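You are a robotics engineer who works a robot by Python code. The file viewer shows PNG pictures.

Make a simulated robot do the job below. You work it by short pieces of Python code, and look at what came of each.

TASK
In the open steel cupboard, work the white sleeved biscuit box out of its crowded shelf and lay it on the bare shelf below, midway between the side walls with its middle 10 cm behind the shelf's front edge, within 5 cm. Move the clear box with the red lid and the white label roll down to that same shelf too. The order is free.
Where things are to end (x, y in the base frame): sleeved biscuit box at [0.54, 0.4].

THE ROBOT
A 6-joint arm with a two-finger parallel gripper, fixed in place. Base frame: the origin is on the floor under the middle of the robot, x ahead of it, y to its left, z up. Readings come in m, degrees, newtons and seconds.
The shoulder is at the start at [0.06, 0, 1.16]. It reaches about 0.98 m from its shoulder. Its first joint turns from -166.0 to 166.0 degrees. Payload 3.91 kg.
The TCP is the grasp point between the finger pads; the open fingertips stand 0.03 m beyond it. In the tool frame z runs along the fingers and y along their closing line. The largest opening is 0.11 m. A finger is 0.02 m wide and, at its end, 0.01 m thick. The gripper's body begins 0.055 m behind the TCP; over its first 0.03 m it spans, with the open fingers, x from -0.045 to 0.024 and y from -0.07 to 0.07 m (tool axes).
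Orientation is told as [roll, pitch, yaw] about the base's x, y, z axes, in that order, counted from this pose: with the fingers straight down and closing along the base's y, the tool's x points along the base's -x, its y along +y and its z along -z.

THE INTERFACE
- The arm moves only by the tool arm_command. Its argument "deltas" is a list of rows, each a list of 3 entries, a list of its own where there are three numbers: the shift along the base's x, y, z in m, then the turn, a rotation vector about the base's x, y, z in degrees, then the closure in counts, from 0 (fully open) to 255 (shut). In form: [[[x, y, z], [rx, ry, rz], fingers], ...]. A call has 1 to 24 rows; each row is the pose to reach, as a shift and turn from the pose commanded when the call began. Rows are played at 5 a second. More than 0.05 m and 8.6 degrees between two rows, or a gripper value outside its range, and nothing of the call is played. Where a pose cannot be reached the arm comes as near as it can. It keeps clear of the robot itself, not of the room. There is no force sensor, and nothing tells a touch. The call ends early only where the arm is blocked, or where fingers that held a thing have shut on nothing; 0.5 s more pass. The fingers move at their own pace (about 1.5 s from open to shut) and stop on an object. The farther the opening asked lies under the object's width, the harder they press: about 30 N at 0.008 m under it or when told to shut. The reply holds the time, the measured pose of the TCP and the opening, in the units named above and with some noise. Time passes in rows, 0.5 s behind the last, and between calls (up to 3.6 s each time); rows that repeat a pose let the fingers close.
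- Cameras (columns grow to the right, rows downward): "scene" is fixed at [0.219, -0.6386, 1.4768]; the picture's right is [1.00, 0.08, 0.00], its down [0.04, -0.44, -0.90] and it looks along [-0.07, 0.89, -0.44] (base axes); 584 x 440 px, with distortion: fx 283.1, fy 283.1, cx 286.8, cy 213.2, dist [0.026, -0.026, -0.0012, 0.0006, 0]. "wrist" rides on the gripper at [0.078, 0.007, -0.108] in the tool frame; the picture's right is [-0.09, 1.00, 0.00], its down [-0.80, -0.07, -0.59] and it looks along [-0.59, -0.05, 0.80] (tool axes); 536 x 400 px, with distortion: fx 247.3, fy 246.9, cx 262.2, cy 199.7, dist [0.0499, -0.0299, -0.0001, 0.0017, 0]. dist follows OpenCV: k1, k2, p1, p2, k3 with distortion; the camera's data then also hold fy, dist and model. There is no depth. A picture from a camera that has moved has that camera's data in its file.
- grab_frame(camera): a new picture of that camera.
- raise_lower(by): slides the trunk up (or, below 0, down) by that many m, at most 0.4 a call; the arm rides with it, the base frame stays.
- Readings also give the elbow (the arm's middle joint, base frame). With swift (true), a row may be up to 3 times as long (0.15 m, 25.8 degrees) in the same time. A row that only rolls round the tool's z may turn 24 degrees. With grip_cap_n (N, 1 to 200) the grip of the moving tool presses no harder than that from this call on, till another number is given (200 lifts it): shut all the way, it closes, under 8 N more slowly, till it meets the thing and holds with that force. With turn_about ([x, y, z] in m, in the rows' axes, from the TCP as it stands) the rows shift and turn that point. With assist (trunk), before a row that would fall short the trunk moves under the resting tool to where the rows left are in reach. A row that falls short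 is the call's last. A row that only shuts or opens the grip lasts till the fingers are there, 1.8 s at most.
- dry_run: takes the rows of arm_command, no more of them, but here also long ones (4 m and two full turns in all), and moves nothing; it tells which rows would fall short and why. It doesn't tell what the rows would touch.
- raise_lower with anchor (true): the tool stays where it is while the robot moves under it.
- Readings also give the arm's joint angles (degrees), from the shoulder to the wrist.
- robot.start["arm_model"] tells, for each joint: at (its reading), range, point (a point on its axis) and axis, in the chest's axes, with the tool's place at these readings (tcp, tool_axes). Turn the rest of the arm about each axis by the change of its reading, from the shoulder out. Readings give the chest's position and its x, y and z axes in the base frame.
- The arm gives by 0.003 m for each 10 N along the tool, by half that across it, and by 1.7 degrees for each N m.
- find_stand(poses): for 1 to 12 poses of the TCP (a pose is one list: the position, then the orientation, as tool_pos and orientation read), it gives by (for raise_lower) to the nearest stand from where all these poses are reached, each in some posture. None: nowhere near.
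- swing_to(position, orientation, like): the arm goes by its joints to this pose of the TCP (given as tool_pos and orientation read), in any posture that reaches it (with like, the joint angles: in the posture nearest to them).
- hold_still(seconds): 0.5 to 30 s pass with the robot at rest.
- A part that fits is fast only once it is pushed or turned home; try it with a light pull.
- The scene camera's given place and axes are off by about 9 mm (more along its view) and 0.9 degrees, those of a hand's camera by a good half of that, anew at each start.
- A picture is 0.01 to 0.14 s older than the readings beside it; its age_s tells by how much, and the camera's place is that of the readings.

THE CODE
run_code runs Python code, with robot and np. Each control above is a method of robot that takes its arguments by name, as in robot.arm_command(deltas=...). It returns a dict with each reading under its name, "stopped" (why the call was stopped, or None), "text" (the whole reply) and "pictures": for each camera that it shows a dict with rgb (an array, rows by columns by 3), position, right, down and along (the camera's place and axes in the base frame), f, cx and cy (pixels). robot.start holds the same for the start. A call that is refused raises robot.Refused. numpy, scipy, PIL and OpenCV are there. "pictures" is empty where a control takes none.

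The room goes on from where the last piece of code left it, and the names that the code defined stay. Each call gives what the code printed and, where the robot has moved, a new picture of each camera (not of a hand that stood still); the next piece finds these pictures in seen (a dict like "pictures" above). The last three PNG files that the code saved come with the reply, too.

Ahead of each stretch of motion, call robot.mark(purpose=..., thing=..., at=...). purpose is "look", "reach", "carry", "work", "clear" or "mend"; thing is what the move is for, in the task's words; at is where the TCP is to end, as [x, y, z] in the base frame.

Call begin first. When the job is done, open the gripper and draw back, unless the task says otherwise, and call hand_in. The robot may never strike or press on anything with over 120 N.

Request:
begin()

```text
The code runs in /workdir/runs/start0.
time: 0.0
tool_pos: [0.419, 0.0916, 1.4064]
orientation: [-0.1, 0.0, 0.0]
width: 0.1099
joint angles: [-14.4, -5.1, 0.0, 93.1, 0.0, 92.0, 14.4]
elbow: [0.0613, -0.0007, 1.5628]
trunk travel left (down, up): [-0.585, 0.025]
chest position: [0.0008, 0.0001, 1.1595]
chest axes: [[1.0, 0.0, 0.0], [0.0, 1.0, 0.0], [0.0, 0.0, 1.0]]
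at 0 s; pictures: scene, wrist
```

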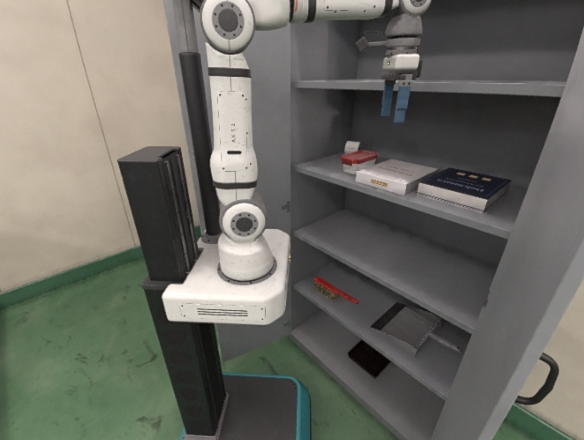

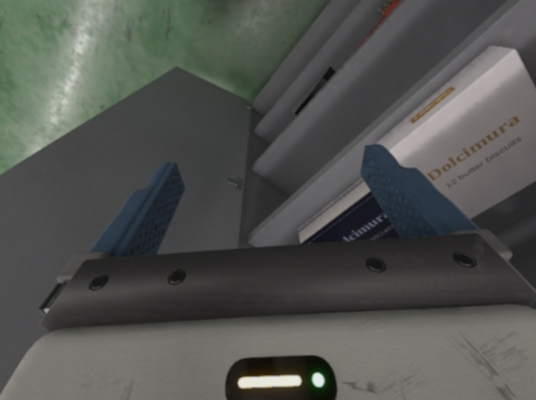

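```python
import cv2, json
from PIL import Image
s=robot.start
for k,v in s.items():
    if k!='pictures': print(k,v)
for c,p in s['pictures'].items():
    print(c,{k:v for k,v in p.items() if k!='rgb'})
def up(p,name,box=None,k=3):
    im=Image.fromarray(p['rgb'] if isinstance(p,dict) else p)
    if box: im=im.crop(box)
    im.resize((int(im.width*k),int(im.height*k)),Image.BICUBIC).save(name)
up(s['pictures']['scene'],'a.png',None,2.5)
up(s['pictures']['scene'],'b.png',(280,120,540,260),6)
up(s['pictures']['wrist'],'c.png',None,2.5)
```

```text
stopped None
text time: 0.0
tool_pos: [0.419, 0.0916, 1.4064]
orientation: [-0.1, 0.0, 0.0]
width: 0.1099
joint angles: [-14.4, -5.1, 0.0, 93.1, 0.0, 92.0, 14.4]
elbow: [0.0613, -0.0007, 1.5628]
trunk travel left (down, up): [-0.585, 0.025]
chest position: [0.0008, 0.0001, 1.1595]
chest axes: [[1.0, 0.0, 0.0], [0.0, 1.0, 0.0], [0.0, 0.0, 1.0]]
time 0.0
tool_pos [0.419, 0.0916, 1.4064]
orientation [-0.1, 0.0, 0.0]
width 0.1099
joint angles [-14.4, -5.1, 0.0, 93.1, 0.0, 92.0, 14.4]
elbow [0.0613, -0.0007, 1.5628]
trunk travel left (down, up) [-0.585, 0.025]
chest position [0.0008, 0.0001, 1.1595]
chest axes [[1.0, 0.0, 0.0], [0.0, 1.0, 0.0], [0.0, 0.0, 1.0]]
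arm_model {'at': [-14.39, -5.07, 0.0, 93.08, -0.02, 91.96, 14.42], 'range': [[-164.0, 164.0], [-84.0, 118.0], [0.0, 0.0], [2.0, 147.0], [-164.0, 164.0], [-115.0, 115.0], [-172.0, 172.0]], 'point': [[0.06, 0.0, -0.1598], [0.06, 0.0, 0.0002], [0.0497, -0.0027, 0.1197], [0.0622, 0.0005, 0.4019], [0.1755, 0.0296, 0.4438], [0.4191, 0.0921, 0.4525], [0.4191, 0.0921, 0.3825]], 'axis': [[0.0, 0.0, -1.0], [-0.2485, 0.9686, 0.0], [0.0, 0.0, 0.0], [-0.2485, 0.9686, 0.0], [0.968, 0.2484, 0.0347], [-0.2485, 0.9686, -0.0004], [0.0006, -0.0002, -1.0]], 'slides': [False, False, False, False, False, False, False], 'tcp': [0.4192, 0.0921, 0.2475], 'tool_axes': [[-1.0, 0.0006, -0.0006], [0.0006, 1.0, -0.0002], [0.0006, -0.0002, -1.0]]}
scene {'position': array([ 0.219 , -0.6386,  1.4768]), 'right': array([0.9967, 0.0816, 0.    ]), 'down': array([ 0.0359, -0.4389, -0.8978]), 'along': array([-0.0733,  0.8948, -0.4404]), 'f': 283.1, 'cx': 286.8, 'cy': 213.2, 'fy': 283.1, 'dist': array([ 0.026 , -0.026 , -0.0012,  0.0006,  0.    ]), 'model': 'radial', 'age_s': 0.081}
wrist {'position': array([0.3415, 0.0996, 1.515 ]), 'right': array([8.800e-02, 9.962e-01, 2.000e-04]), 'down': array([ 0.8008, -0.0709,  0.5946]), 'along': array([ 0.5924, -0.0522, -0.804 ]), 'f': 247.3, 'cx': 262.2, 'cy': 199.7, 'fy': 246.9, 'dist': array([ 0.0499, -0.0299, -0.0001,  0.0017,  0.    ]), 'model': 'radial', 'age_s': 0.045}
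at 0 s; pictures: a.png, b.png, c.png
```

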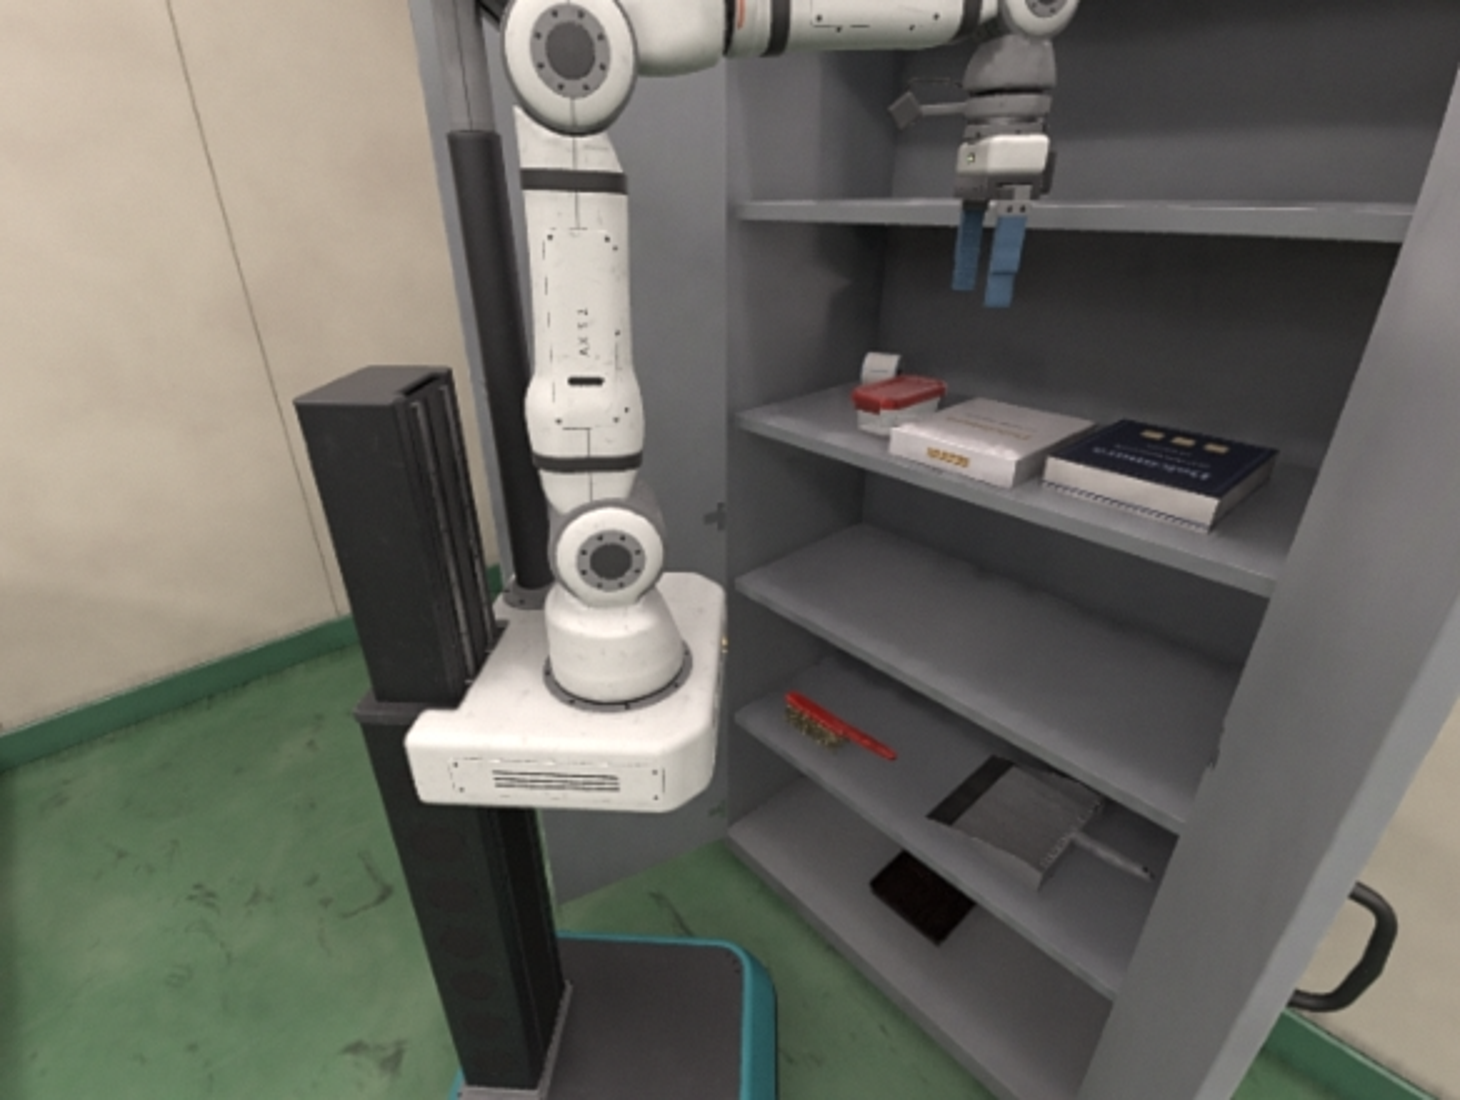

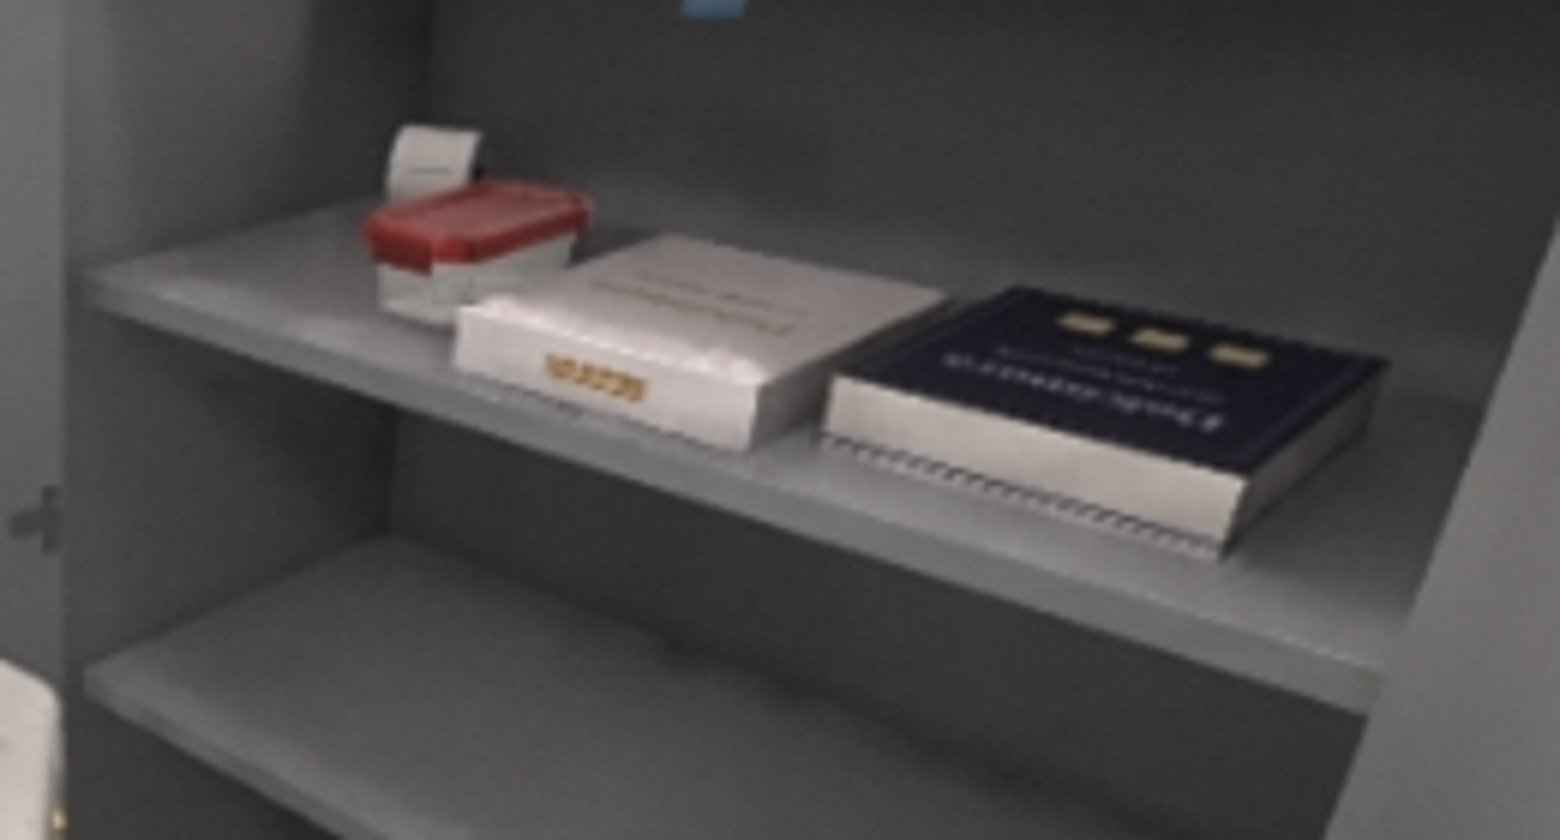

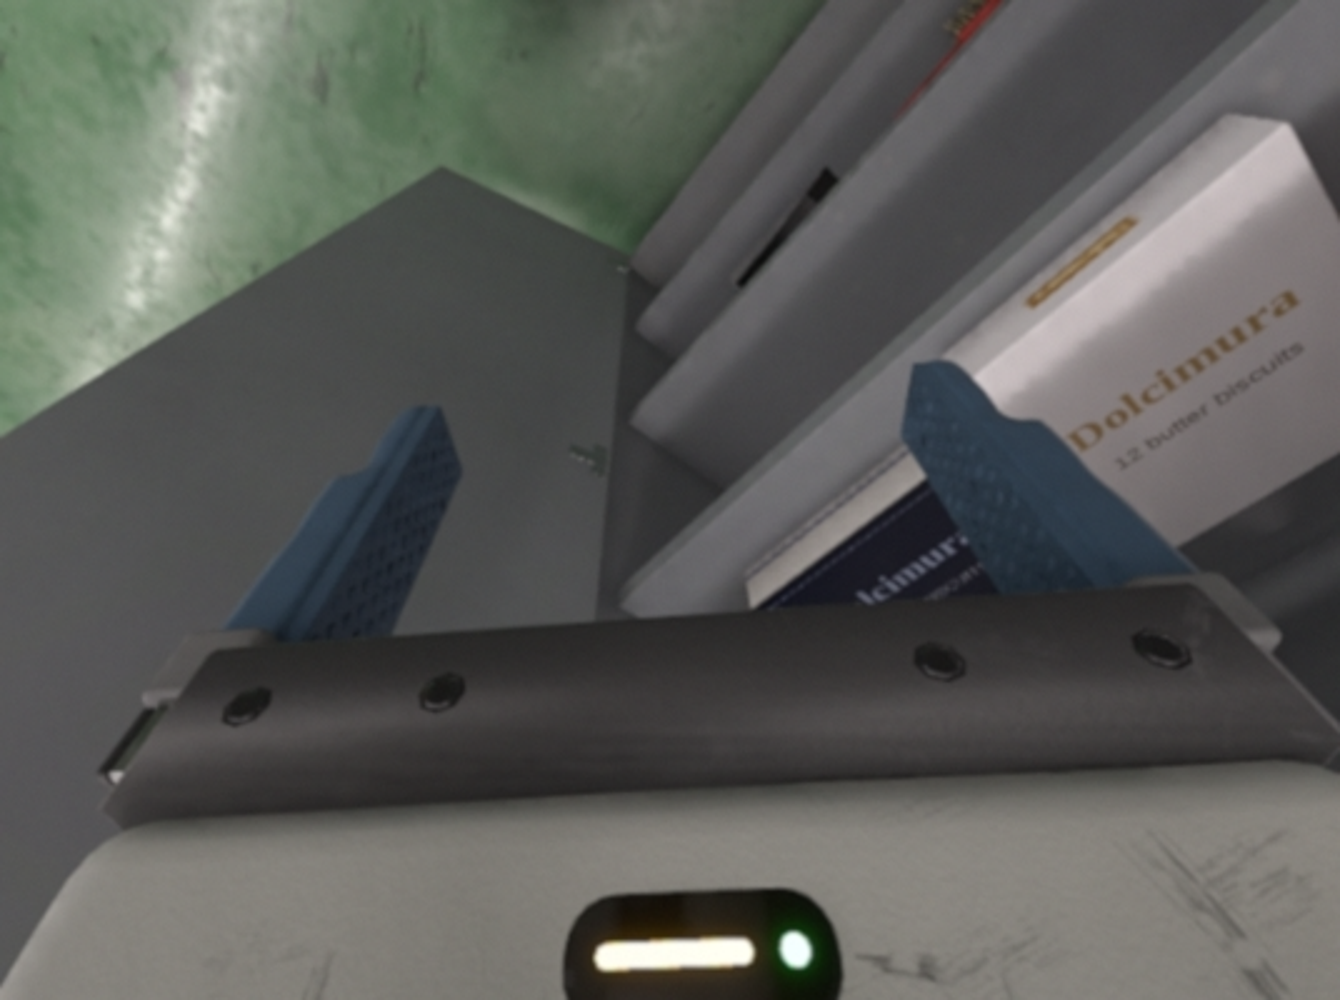

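```python
from scipy.spatial.transform import Rotation as Rot
from scipy.optimize import least_squares
np.set_printoptions(precision=4,suppress=True)
def grab(cam,n=6):
    ps=[robot.grab_frame(camera=cam)['pictures'][cam] for _ in range(n)]
    p=dict(ps[-1]); p['rgb']=np.clip(np.mean([q['rgb'].astype(float) for q in ps],0)+.5,0,255).astype(np.uint8)
    for k in ['position','right','down','along']: p[k]=np.mean([q[k] for q in ps],0)
    return p
def KK(p): return np.array([[p['f'],0,p['cx']],[0,p.get('fy',p['f']),p['cy']],[0,0,1.]])
def RR(p): return np.array([p['right'],p['down'],p['along']])
def ray(p,uv):
    n=cv2.undistortPoints(np.array(uv,float).reshape(1,1,2),KK(p),np.array(p['dist'],float)).ravel()
    d=RR(p).T@np.array([n[0],n[1],1.]); return np.array(p['position']),d/np.linalg.norm(d)
def proj(p,X):
    X=np.array(X,float).reshape(-1,3); c=(X-p['position'])@RR(p).T
    uv,_=cv2.projectPoints(c,np.zeros(3),np.zeros(3),KK(p),np.array(p['dist'],float)); return uv.reshape(-1,2)
def onz(p,uv,z):
    o,d=ray(p,uv); return o+d*(z-o[2])/d[2]
def tri(*obs):
    A=np.zeros((3,3));b=np.zeros(3);rs=[ray(p,uv) for p,uv in obs]
    for o,d in rs:
        M=np.eye(3)-np.outer(d,d);A+=M;b+=M@o
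    X=np.linalg.solve(A,b); return X,[float(np.linalg.norm(np.cross(X-o,d))) for o,d in rs]
def zoom(p,name,box,k=8,gam=0.75,step=10,pts=None,lines=None):
    x0,y0,x1,y1=box
    a=p['rgb'][y0:y1,x0:x1]
    a=(255*(a/255.)**gam).astype(np.uint8)
    a=cv2.resize(a,None,fx=k,fy=k,interpolation=cv2.INTER_CUBIC).copy()
    T=lambda u,v:(int(round((u-x0+.5)*k-.5)),int(round((v-y0+.5)*k-.5)))
    for u in range((x0+step-1)//step*step,x1,step):
        cv2.putText(a,str(u),(T(u,0)[0]-12,12),0,.4,(255,255,0),1)
        for v in range((y0+step-1)//step*step,y1,step): cv2.circle(a,T(u,v),1,(255,255,0),-1)
    for v in range((y0+step-1)//step*step,y1,step): cv2.putText(a,str(v),(0,T(0,v)[1]+4),0,.4,(255,255,0),1)
    if pts is not None:
        for u,v in pts: cv2.circle(a,T(u,v),4,(0,255,0),1)
    if lines is not None:
        for A,B in lines:
            X=np.linspace(A,B,20); ok=((X-p['position'])@np.array(p['along']))>0.03
            c=(X-p['position'])@RR(p).T; ok&=np.hypot(c[:,0],c[:,1])<1.6*c[:,2]
            if ok.sum()<2: continue
            q=proj(p,X[ok])
            for i in range(len(q)-1): cv2.line(a,T(*q[i]),T(*q[i+1]),(0,255,255),1)
    Image.fromarray(a).save(name)
S0=grab('scene',8);W0=grab('wrist',8)
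zoom(S0,'a.png',(285,130,435,250),10)
zoom(S0,'b.png',(390,140,540,260),10)
zoom(W0,'c.png',(230,0,536,260),5,step=20)
print(robot.grab_frame(camera='scene')['text'])
```

```text
taken
at 0 s; pictures: a.png, b.png, c.png
```

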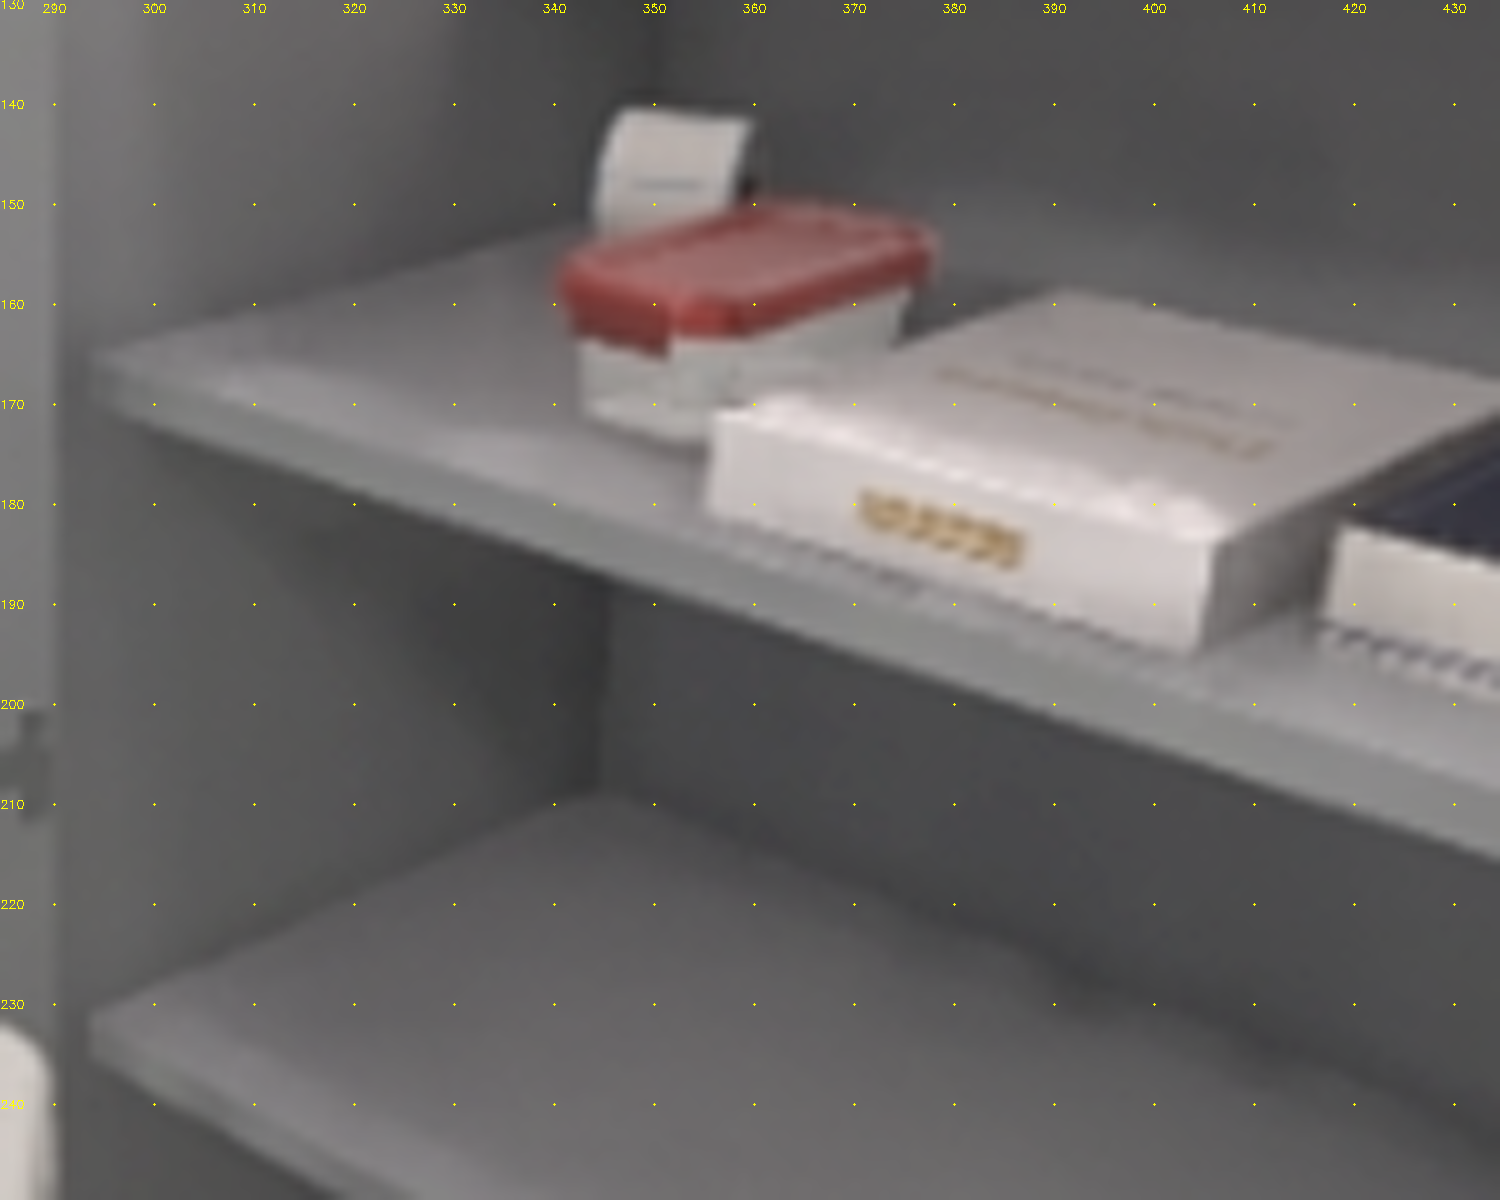

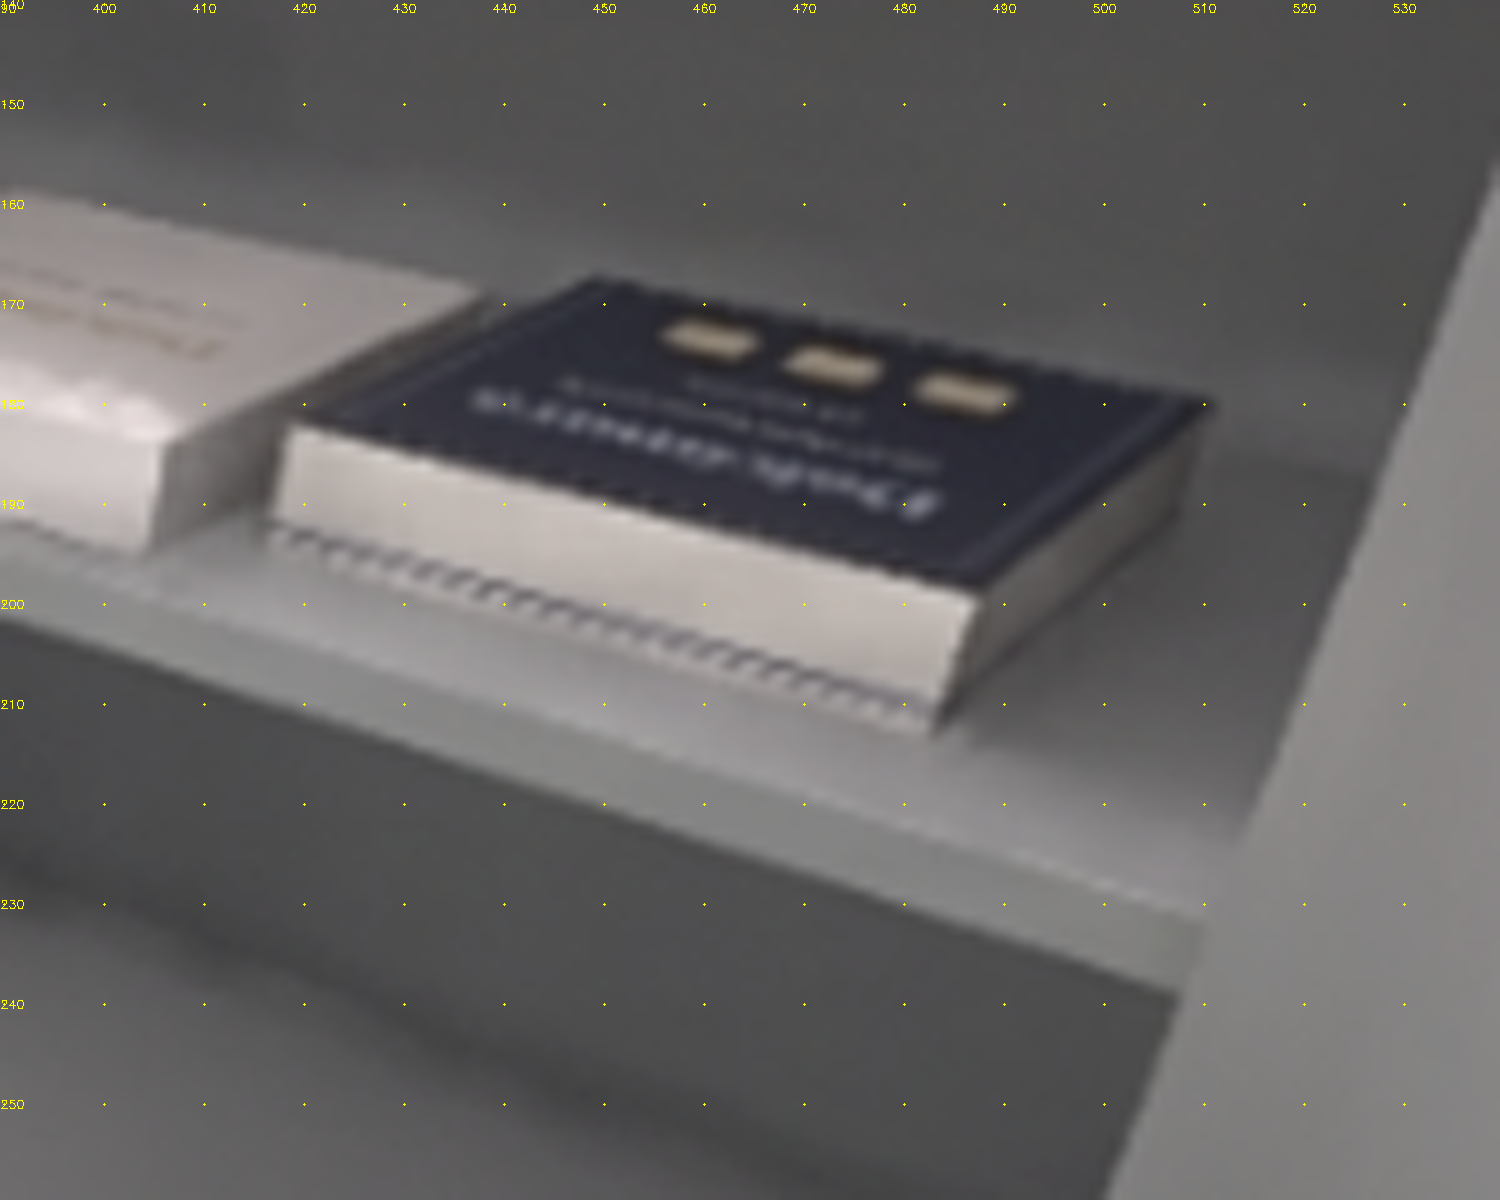

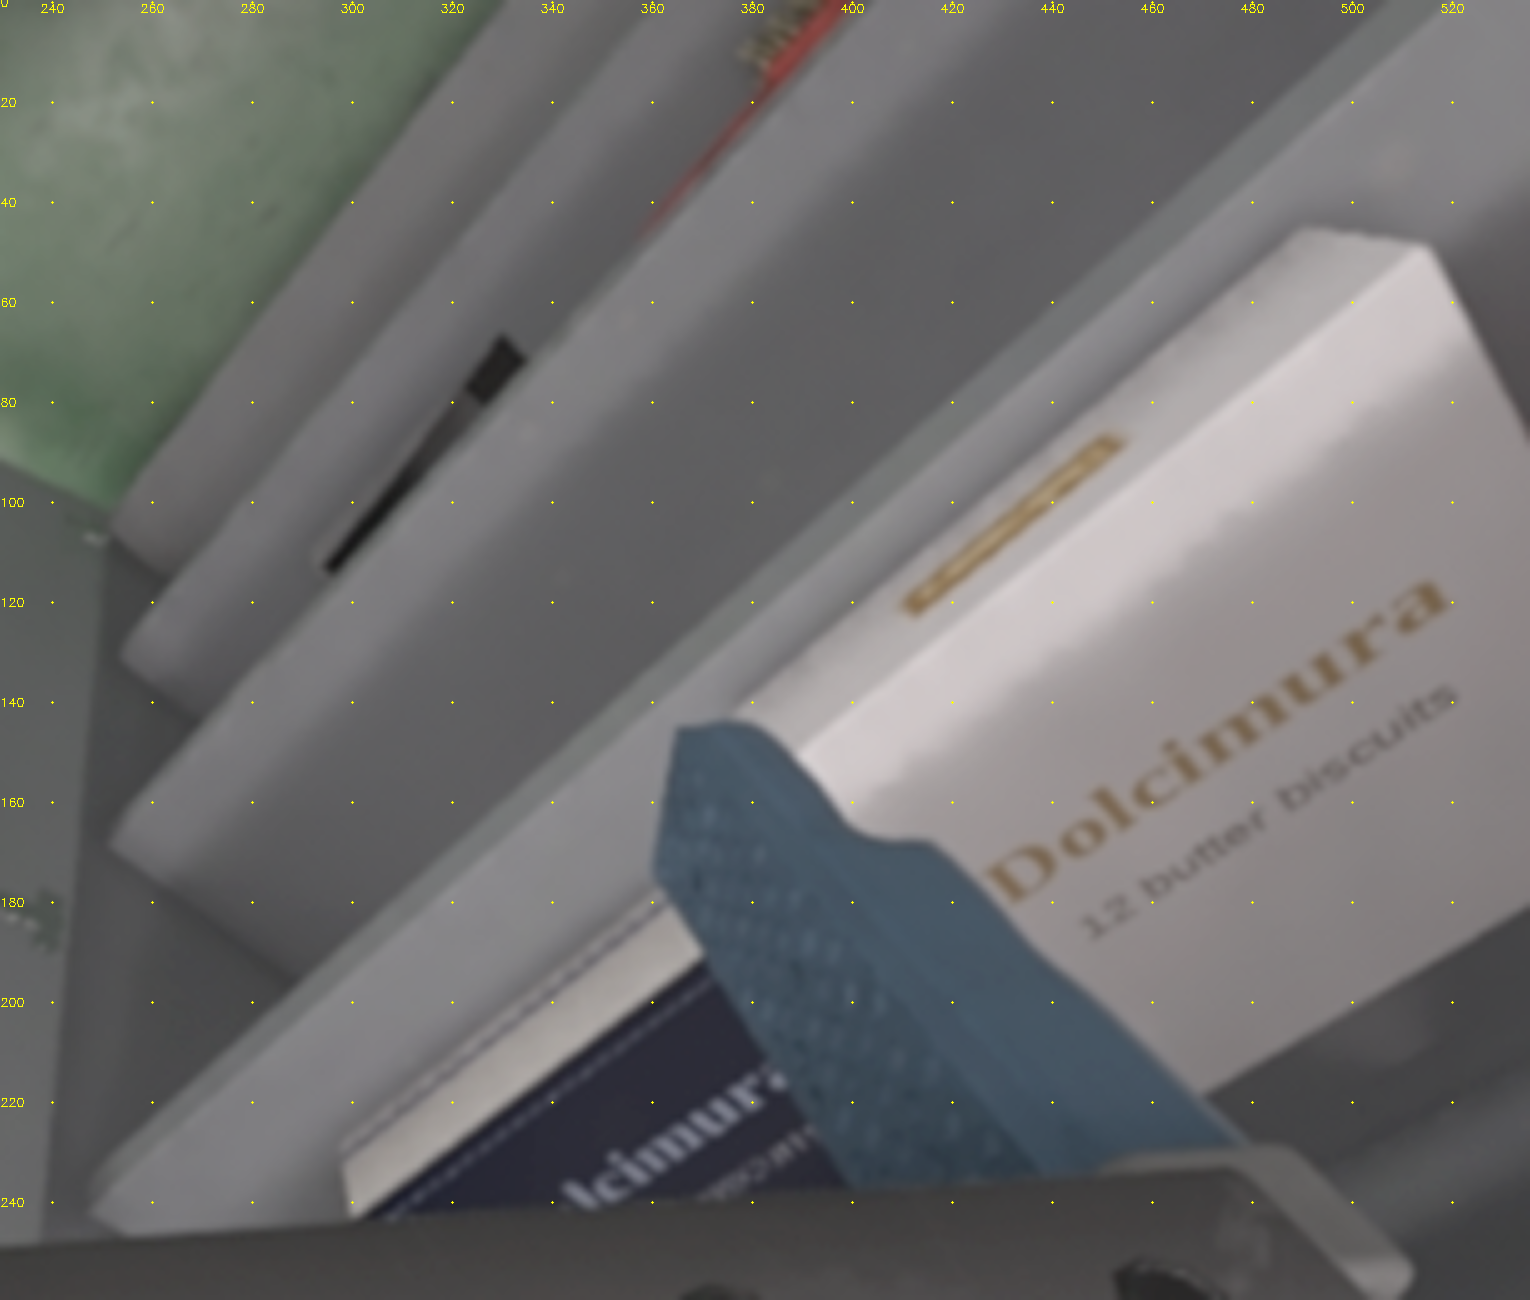

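```python
print('white FL top',tri((S0,(355.8,170.8)),(W0,(515,48.5))))
print('white FL bot',tri((S0,(355.2,180.8)),(W0,(490.5,45))))
print('blue FR bot',tri((S0,(483,213)),(W0,(297.5,227))))
print('blue FR top',tri((S0,(487.5,199)),(W0,(300.5,244))))
print('label c',tri((S0,(379,182.5)),(W0,(432,104.5))))
print('dustpan',tri((S0,(370.5,326)),(W0,(330,66.5))))
print('gripper tips', proj(S0,[[0.419,0.0916+.06,1.3764],[0.419,0.0916-.06,1.3764]]))
zoom(S0,'a.png',(340,0,460,135),9)
zoom(S0,'b.png',(270,180,584,440),4,step=20)
zoom(S0,'c.png',(150,0,584,260),3.5,step=20)
```

```text
white FL top (array([0.3993, 0.413 , 1.148 ]), [0.004742340243428012, 0.004742340243427997])
white FL bot (array([0.3999, 0.409 , 1.1096]), [0.004041454762950488, 0.004041454762950601])
blue FR bot (array([0.7212, 0.1439, 1.1134]), [0.001889882899022016, 0.0018898828990219364])
blue FR top (array([0.7234, 0.145 , 1.1584]), [0.0007509680395887631, 0.0007509680395887044])
label c (array([0.4701, 0.3405, 1.1299]), [0.0021218810421275874, 0.0021218810421275215])
dustpan (array([0.5284, 0.3475, 0.4214]), [0.0008610670314263271, 0.0008610670314264745])
gripper tips [[388.8434 116.6522]
 [401.8457 124.0036]]
at 0 s; pictures: a.png, b.png, c.png
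```

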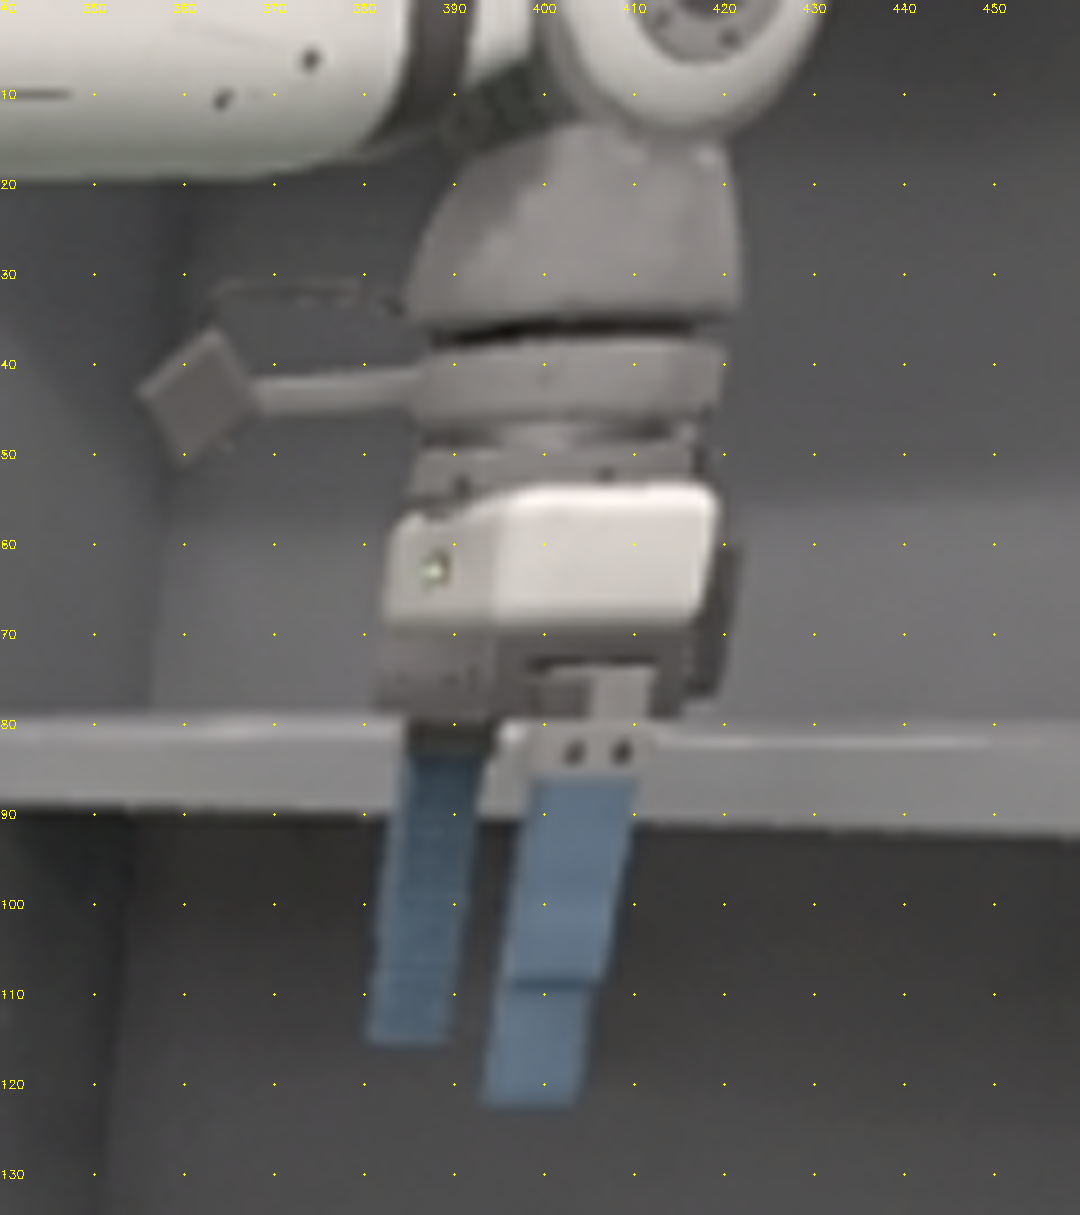

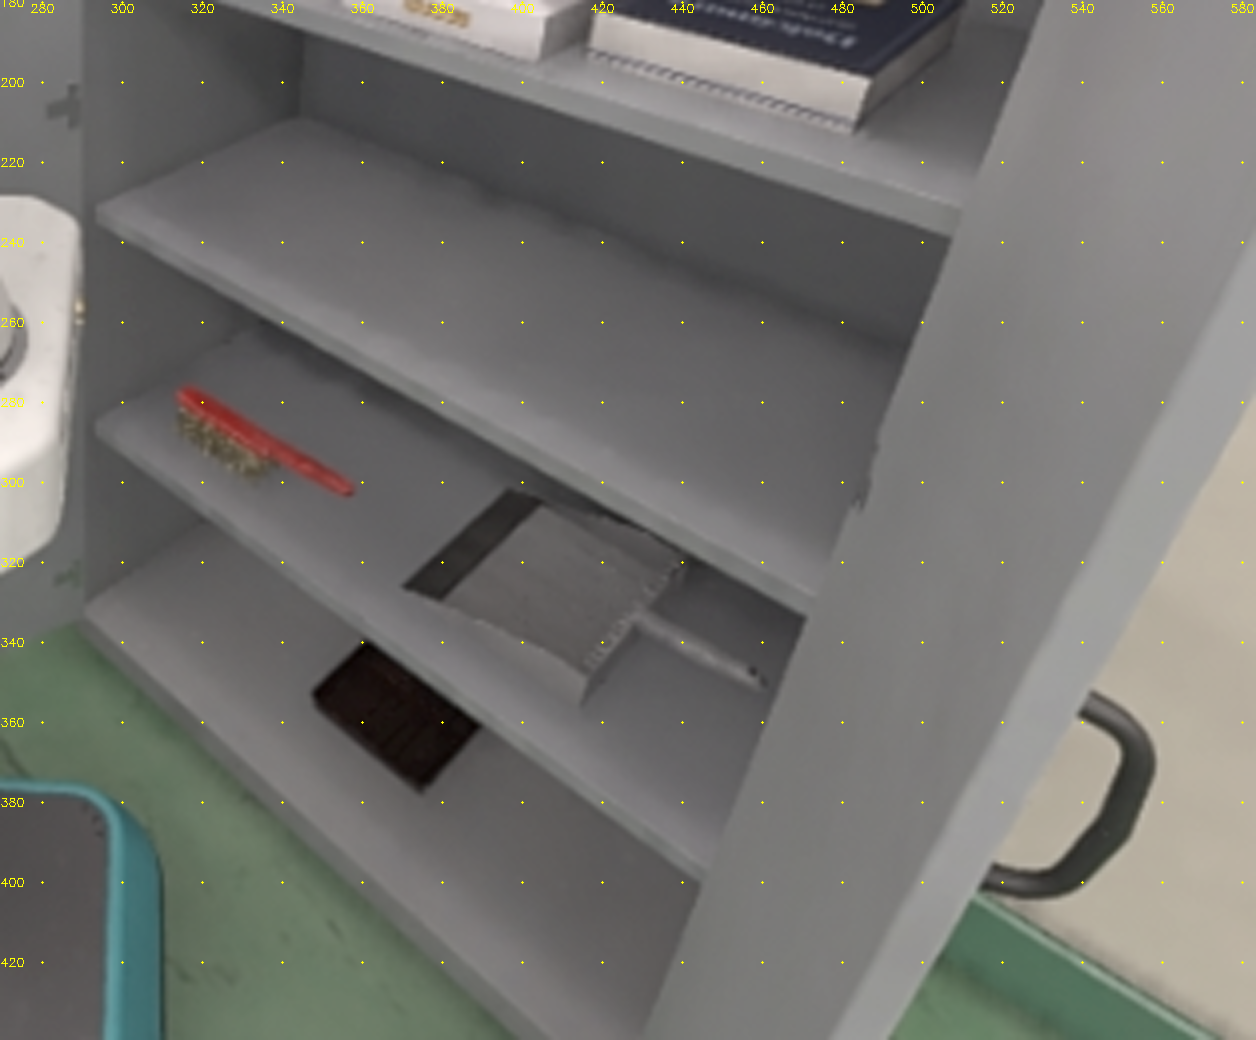

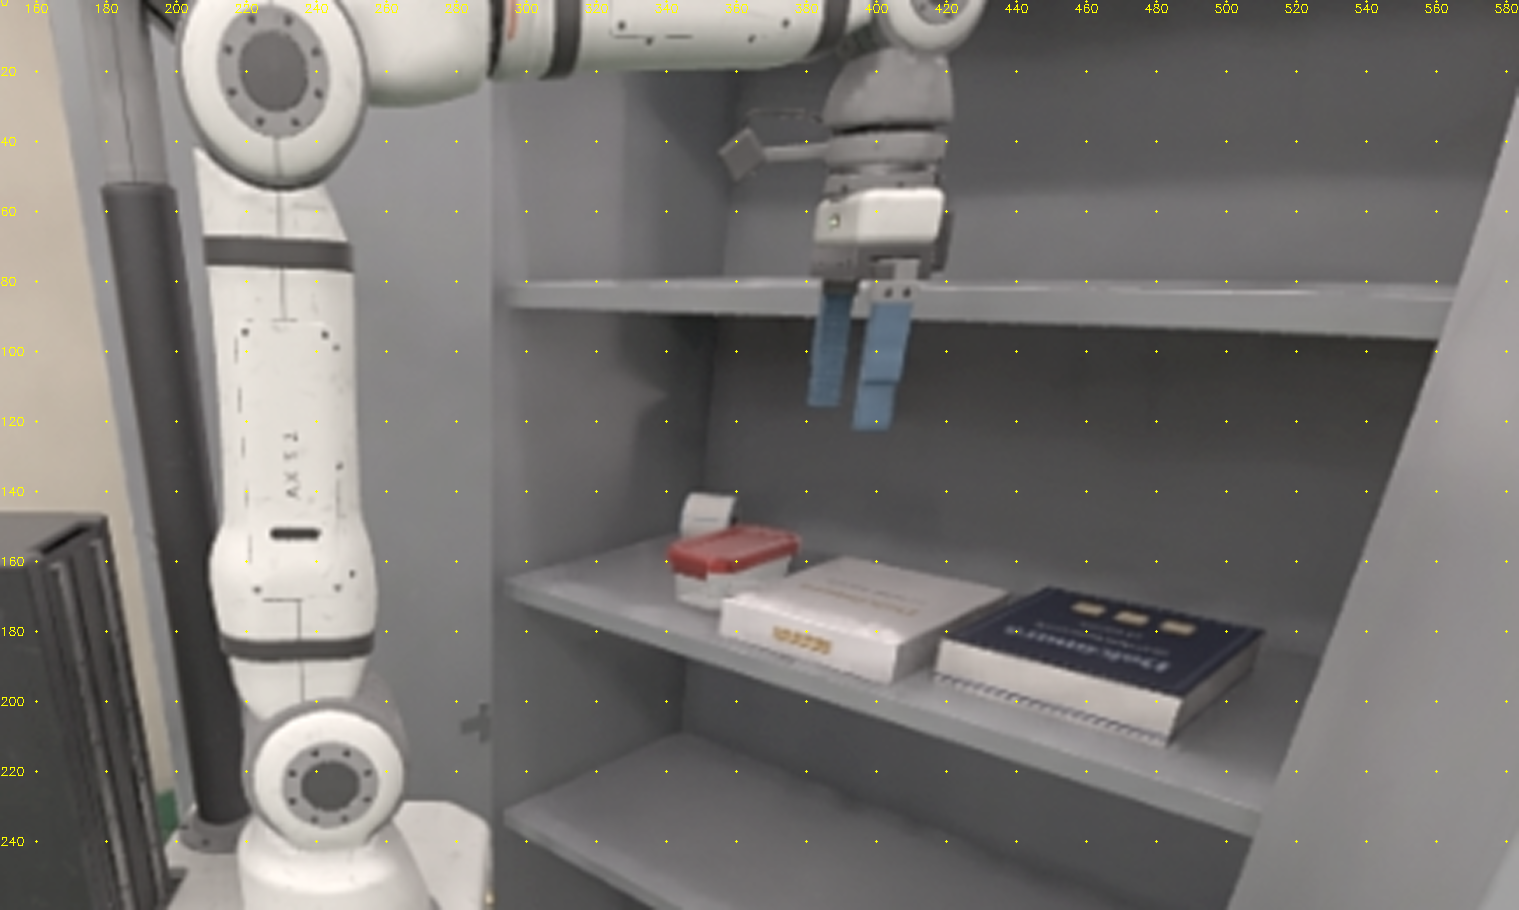

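```python
R0=np.diag([-1.,1,-1])
def ori2R(o): return Rot.from_euler('xyz',o,degrees=True).as_matrix()@R0
def R2ori(R): return Rot.from_matrix(R@R0.T).as_euler('xyz',degrees=True)
def corr(p,e):
    q=dict(p); R=RR(p); q['position']=np.array(p['position'])+R.T@e[:3]
    R2=Rot.from_rotvec(e[3:]).as_matrix()@R
    q['right'],q['down'],q['along']=R2; return q
P=dict(ox=.47,oy=.33,yaw=.78,W=.9,D=.33,zA=1.11,dz=.345,th=.025,
       bu=.12,bv=0.,byaw=0.,bl=.2,bw=.2,bh=.04, cu=.15,cv=-.22,cyaw=0.,cl=.2,cw=.2,ch=.04)
for c in 'sw':
    for i in range(6): P[c+str(i)]=0.
def C2B(x,Q=None):
    Q=Q or P; x=np.array(x,float); c,s=np.cos(Q['yaw']),np.sin(Q['yaw'])
    return x@np.array([[c,s,0],[-s,c,0],[0,0,1]])+[Q['ox'],Q['oy'],0]
def B2C(x,Q=None):
    Q=Q or P; x=np.array(x,float)-[Q['ox'],Q['oy'],0]; c,s=np.cos(Q['yaw']),np.sin(Q['yaw'])
    return x@np.array([[c,-s,0],[s,c,0],[0,0,1]])
def bx(Q,k,a,b,h):
    c,s=np.cos(Q[k+'yaw']),np.sin(Q[k+'yaw']);a=a*Q[k+'l']/2;b=b*Q[k+'w']/2
    return C2B([Q[k+'u']+c*a-s*b,Q[k+'v']+s*a+c*b,Q['zA']+h*Q[k+'h']],Q)
def sh(Q,n,d,side,low=0): return C2B([d*Q['D'],side*Q['W']/2,Q['zA']+n*Q['dz']-low*Q['th']],Q)
VIEWS={'S0':(S0,'s'),'W0':(W0,'w')}
OBS=[]
def pt(v,f,uv,sg=.6): OBS.append(('p',v,f,uv,sg))
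def ln(v,f,g,uvs,sg=.6):
    for uv in uvs: OBS.append(('l',v,(f,g),uv,sg))
B=lambda k,a,b,h:(lambda Q:bx(Q,k,a,b,h))
SH=lambda n,d,s,l=0:(lambda Q:sh(Q,n,d,s,l))
FX=lambda X:(lambda Q:np.array(X,float))
pt('S0',FX([0.419,0.0916+.057,1.3764]),(384.8,115.4));pt('S0',FX([0.419,0.0916-.062,1.3764]),(398.4,122.3))
pt('S0',B('b',-1,1,1),(355.8,170.8));pt('S0',B('b',-1,1,0),(355.2,180.8));pt('S0',B('b',-1,-1,1),(406.2,183.6));pt('S0',B('b',-1,-1,0),(404.5,195.2))
pt('S0',B('b',1,1,1),(390.8,158.3));pt('S0',B('b',1,-1,1),(438.5,168.6))
pt('S0',B('c',-1,1,1),(418.5,181.8));pt('S0',B('c',-1,1,0),(416.5,194));pt('S0',B('c',-1,-1,1),(487.5,199.2));pt('S0',B('c',-1,-1,0),(483,213.3));pt('S0',B('c',1,1,1),(449,166.8));pt('S0',B('c',1,-1,1),(511.5,179.8))
pt('W0',B('b',-1,1,1),(515,48.5));pt('W0',B('b',-1,1,0),(490.5,45));pt('W0',B('c',-1,-1,0),(297.5,227),1)
ln('W0',B('b',-1,1,1),B('b',-1,-1,1),[(390,150)]);ln('W0',B('b',-1,1,0),B('b',-1,-1,0),[(377,141)]);ln('W0',B('b',1,1,1),B('b',1,-1,1),[(471,218.5),(535,181.3)]);ln('W0',B('b',1,1,1),B('b',-1,1,1),[(535,87)])
ln('W0',B('c',-1,1,1),B('c',-1,-1,1),[(302,243),(370,191.5)])
pt('S0',SH(0,0,1),(293.8,165),1);pt('S0',SH(-1,0,1),(293.7,231.5),1);pt('S0',SH(-2,0,1),(293.5,285.5),1);pt('S0',SH(-1,1,1),(344.5,208.7),1)
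ln('S0',SH(0,0,1,1),SH(0,0,-1,1),[(300,172),(340,185),(390,201.3),(450,220.6),(507,239)])
ln('S0',SH(0,0,1),SH(0,0,-1),[(510,231.5),(470,219.3)])
ln('S0',SH(-1,0,1,1),SH(-1,0,-1,1),[(294,235.5),(318,249),(470.5,333.5)])
ln('S0',SH(1,0,1,1),SH(1,0,-1,1),[(340,88.8),(459,92.8),(560,96.5)])
ln('S0',SH(-2,0,1,1),SH(-2,0,-1,1),[(444,399.5)],1)
pt('W0',SH(0,0,-1),(247.5,242),1);pt('W0',SH(-1,0,-1),(251.5,168.5),1);pt('W0',SH(-2,0,-1),(253.8,130.5),1)
ln('W0',SH(0,0,1),SH(0,0,-1),[(518,2),(360,141)],1);ln('W0',SH(0,0,1,1),SH(0,0,-1,1),[(504,2),(290,195)],1)
ln('W0',SH(-1,0,1,1),SH(-1,0,-1,1),[(398,2),(334.5,72)],1)
ln('W0',SH(-1,0,-1),SH(-1,1,-1),[(289,195)],1)
def cam(v,Q=None):
    Q=Q or P;p,c=VIEWS[v]; return corr(p,np.array([Q[c+str(i)] for i in range(6)]))
PRI=[]
def fit(show=True):
    keys=list(P)
    def res(x,det=False):
        Q=dict(zip(keys,x)); cs={v:cam(v,Q) for v in VIEWS}; r=[];dd=[]
        for t,v,f,uv,sg in OBS:
            if t=='p': e=list((proj(cs[v],f(Q))[0]-uv)/sg)
            else:
                o,d=ray(cs[v],uv); n=np.cross(f[0](Q)-o,f[1](Q)-o); n/=np.linalg.norm(n); e=[n@d*cs[v]['f']/sg]
            r+=e; dd.append((t,v,uv,np.round(np.array(e)*sg,1)))
        if det: return dd
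        r+=[Q['s0']/.006,Q['s1']/.006,Q['s2']/.01]+[Q['s%d'%i]/.01 for i in (3,4,5)]
        r+=[Q['w%d'%i]/.0035 for i in range(3)]+[Q['w%d'%i]/.006 for i in (3,4,5)]
        r+=list((C2B([.1,0,0],Q)[:2]-[.54,.4])/.004)
        r+=[f(Q) for f in PRI]
        return np.array(r)
    s=least_squares(res,[P[k] for k in keys],loss='soft_l1',f_scale=2,x_scale=.01); P.update(zip(keys,map(float,s.x)))
    sd=np.sqrt(np.diag(np.linalg.pinv(s.jac.T@s.jac)))
    if show:
        print('cost',s.cost); print(', '.join('%s %.4f(%.4f)'%(k,P[k],e) for k,e in zip(keys,sd)))
        for d in res(s.x,True):
            if np.abs(d[3]).max()>1.2: print(d)
fit()
print('shoulder',B2C([.06,0,1.16]),'tcp',B2C(s['tool_pos']))
c=cam('S0')
for n,uv,z in [('redbox bottom FL',(343,170.5),0),('bottom FR',(354,174.5),0),('lid FL',(340.5,156),.06),('lid FR',(355,160),.06),('lid BR',(378.5,152.5),.06),('lid BL',(362,149.3),.06),('roll topL',(347,140.3),.07),('roll topR',(360,141.5),.07)]:
    print(n,B2C(onz(c,uv,P['zA']+z)))
print('left door bottom',B2C(onz(c,(290,336),.03)),B2C(onz(c,(224,361),.03)))
print('right door bottom',B2C(onz(cam('W0'),(252,101),.03)),B2C(onz(cam('W0'),(177,66.5),.03)))
```

```text
cost 8.38548836936645
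ox 0.4674(0.0029), oy 0.3280(0.0035), yaw 0.7937(0.0060), W 0.8546(0.0093), D 0.4133(0.0103), zA 1.1007(0.0033), dz 0.3513(0.0036), th 0.0246(0.0013), bu 0.1465(0.0025), bv 0.0052(0.0028), byaw 0.0006(0.0061), bl 0.2467(0.0035), bw 0.2011(0.0026), bh 0.0436(0.0011), cu 0.1862(0.0045), cv -0.2179(0.0033), cyaw -0.0015(0.0080), cl 0.2433(0.0069), cw 0.2017(0.0025), ch 0.0462(0.0016), s0 -0.0001(0.0042), s1 0.0025(0.0034), s2 -0.0008(0.0072), s3 -0.0011(0.0032), s4 -0.0082(0.0044), s5 -0.0124(0.0039), w0 0.0012(0.0029), w1 0.0010(0.0024), w2 0.0013(0.0026), w3 0.0046(0.0040), w4 -0.0038(0.0043), w5 -0.0013(0.0044)
shoulder [-0.5196  0.0605  1.16  ] tcp [-0.2025 -0.1312  1.4064]
redbox bottom FL [0.0972 0.2227 1.1007]
bottom FR [0.0871 0.1576 1.1007]
lid FL [0.0958 0.2411 1.1607]
lid FR [0.0887 0.1611 1.1607]
lid BR [0.2627 0.1637 1.1607]
lid BL [0.2607 0.2486 1.1607]
roll topL [0.3309 0.3898 1.1707]
roll topR [0.3538 0.3273 1.1707]
left door bottom [-0.0391  0.4172  0.03  ] [-0.4283  0.5395  0.03  ]
right door bottom [-0.035  -0.4136  0.03  ] [-0.4471 -0.53    0.03  ]
at 0 s; pictures: none, as the robot has not moved
```

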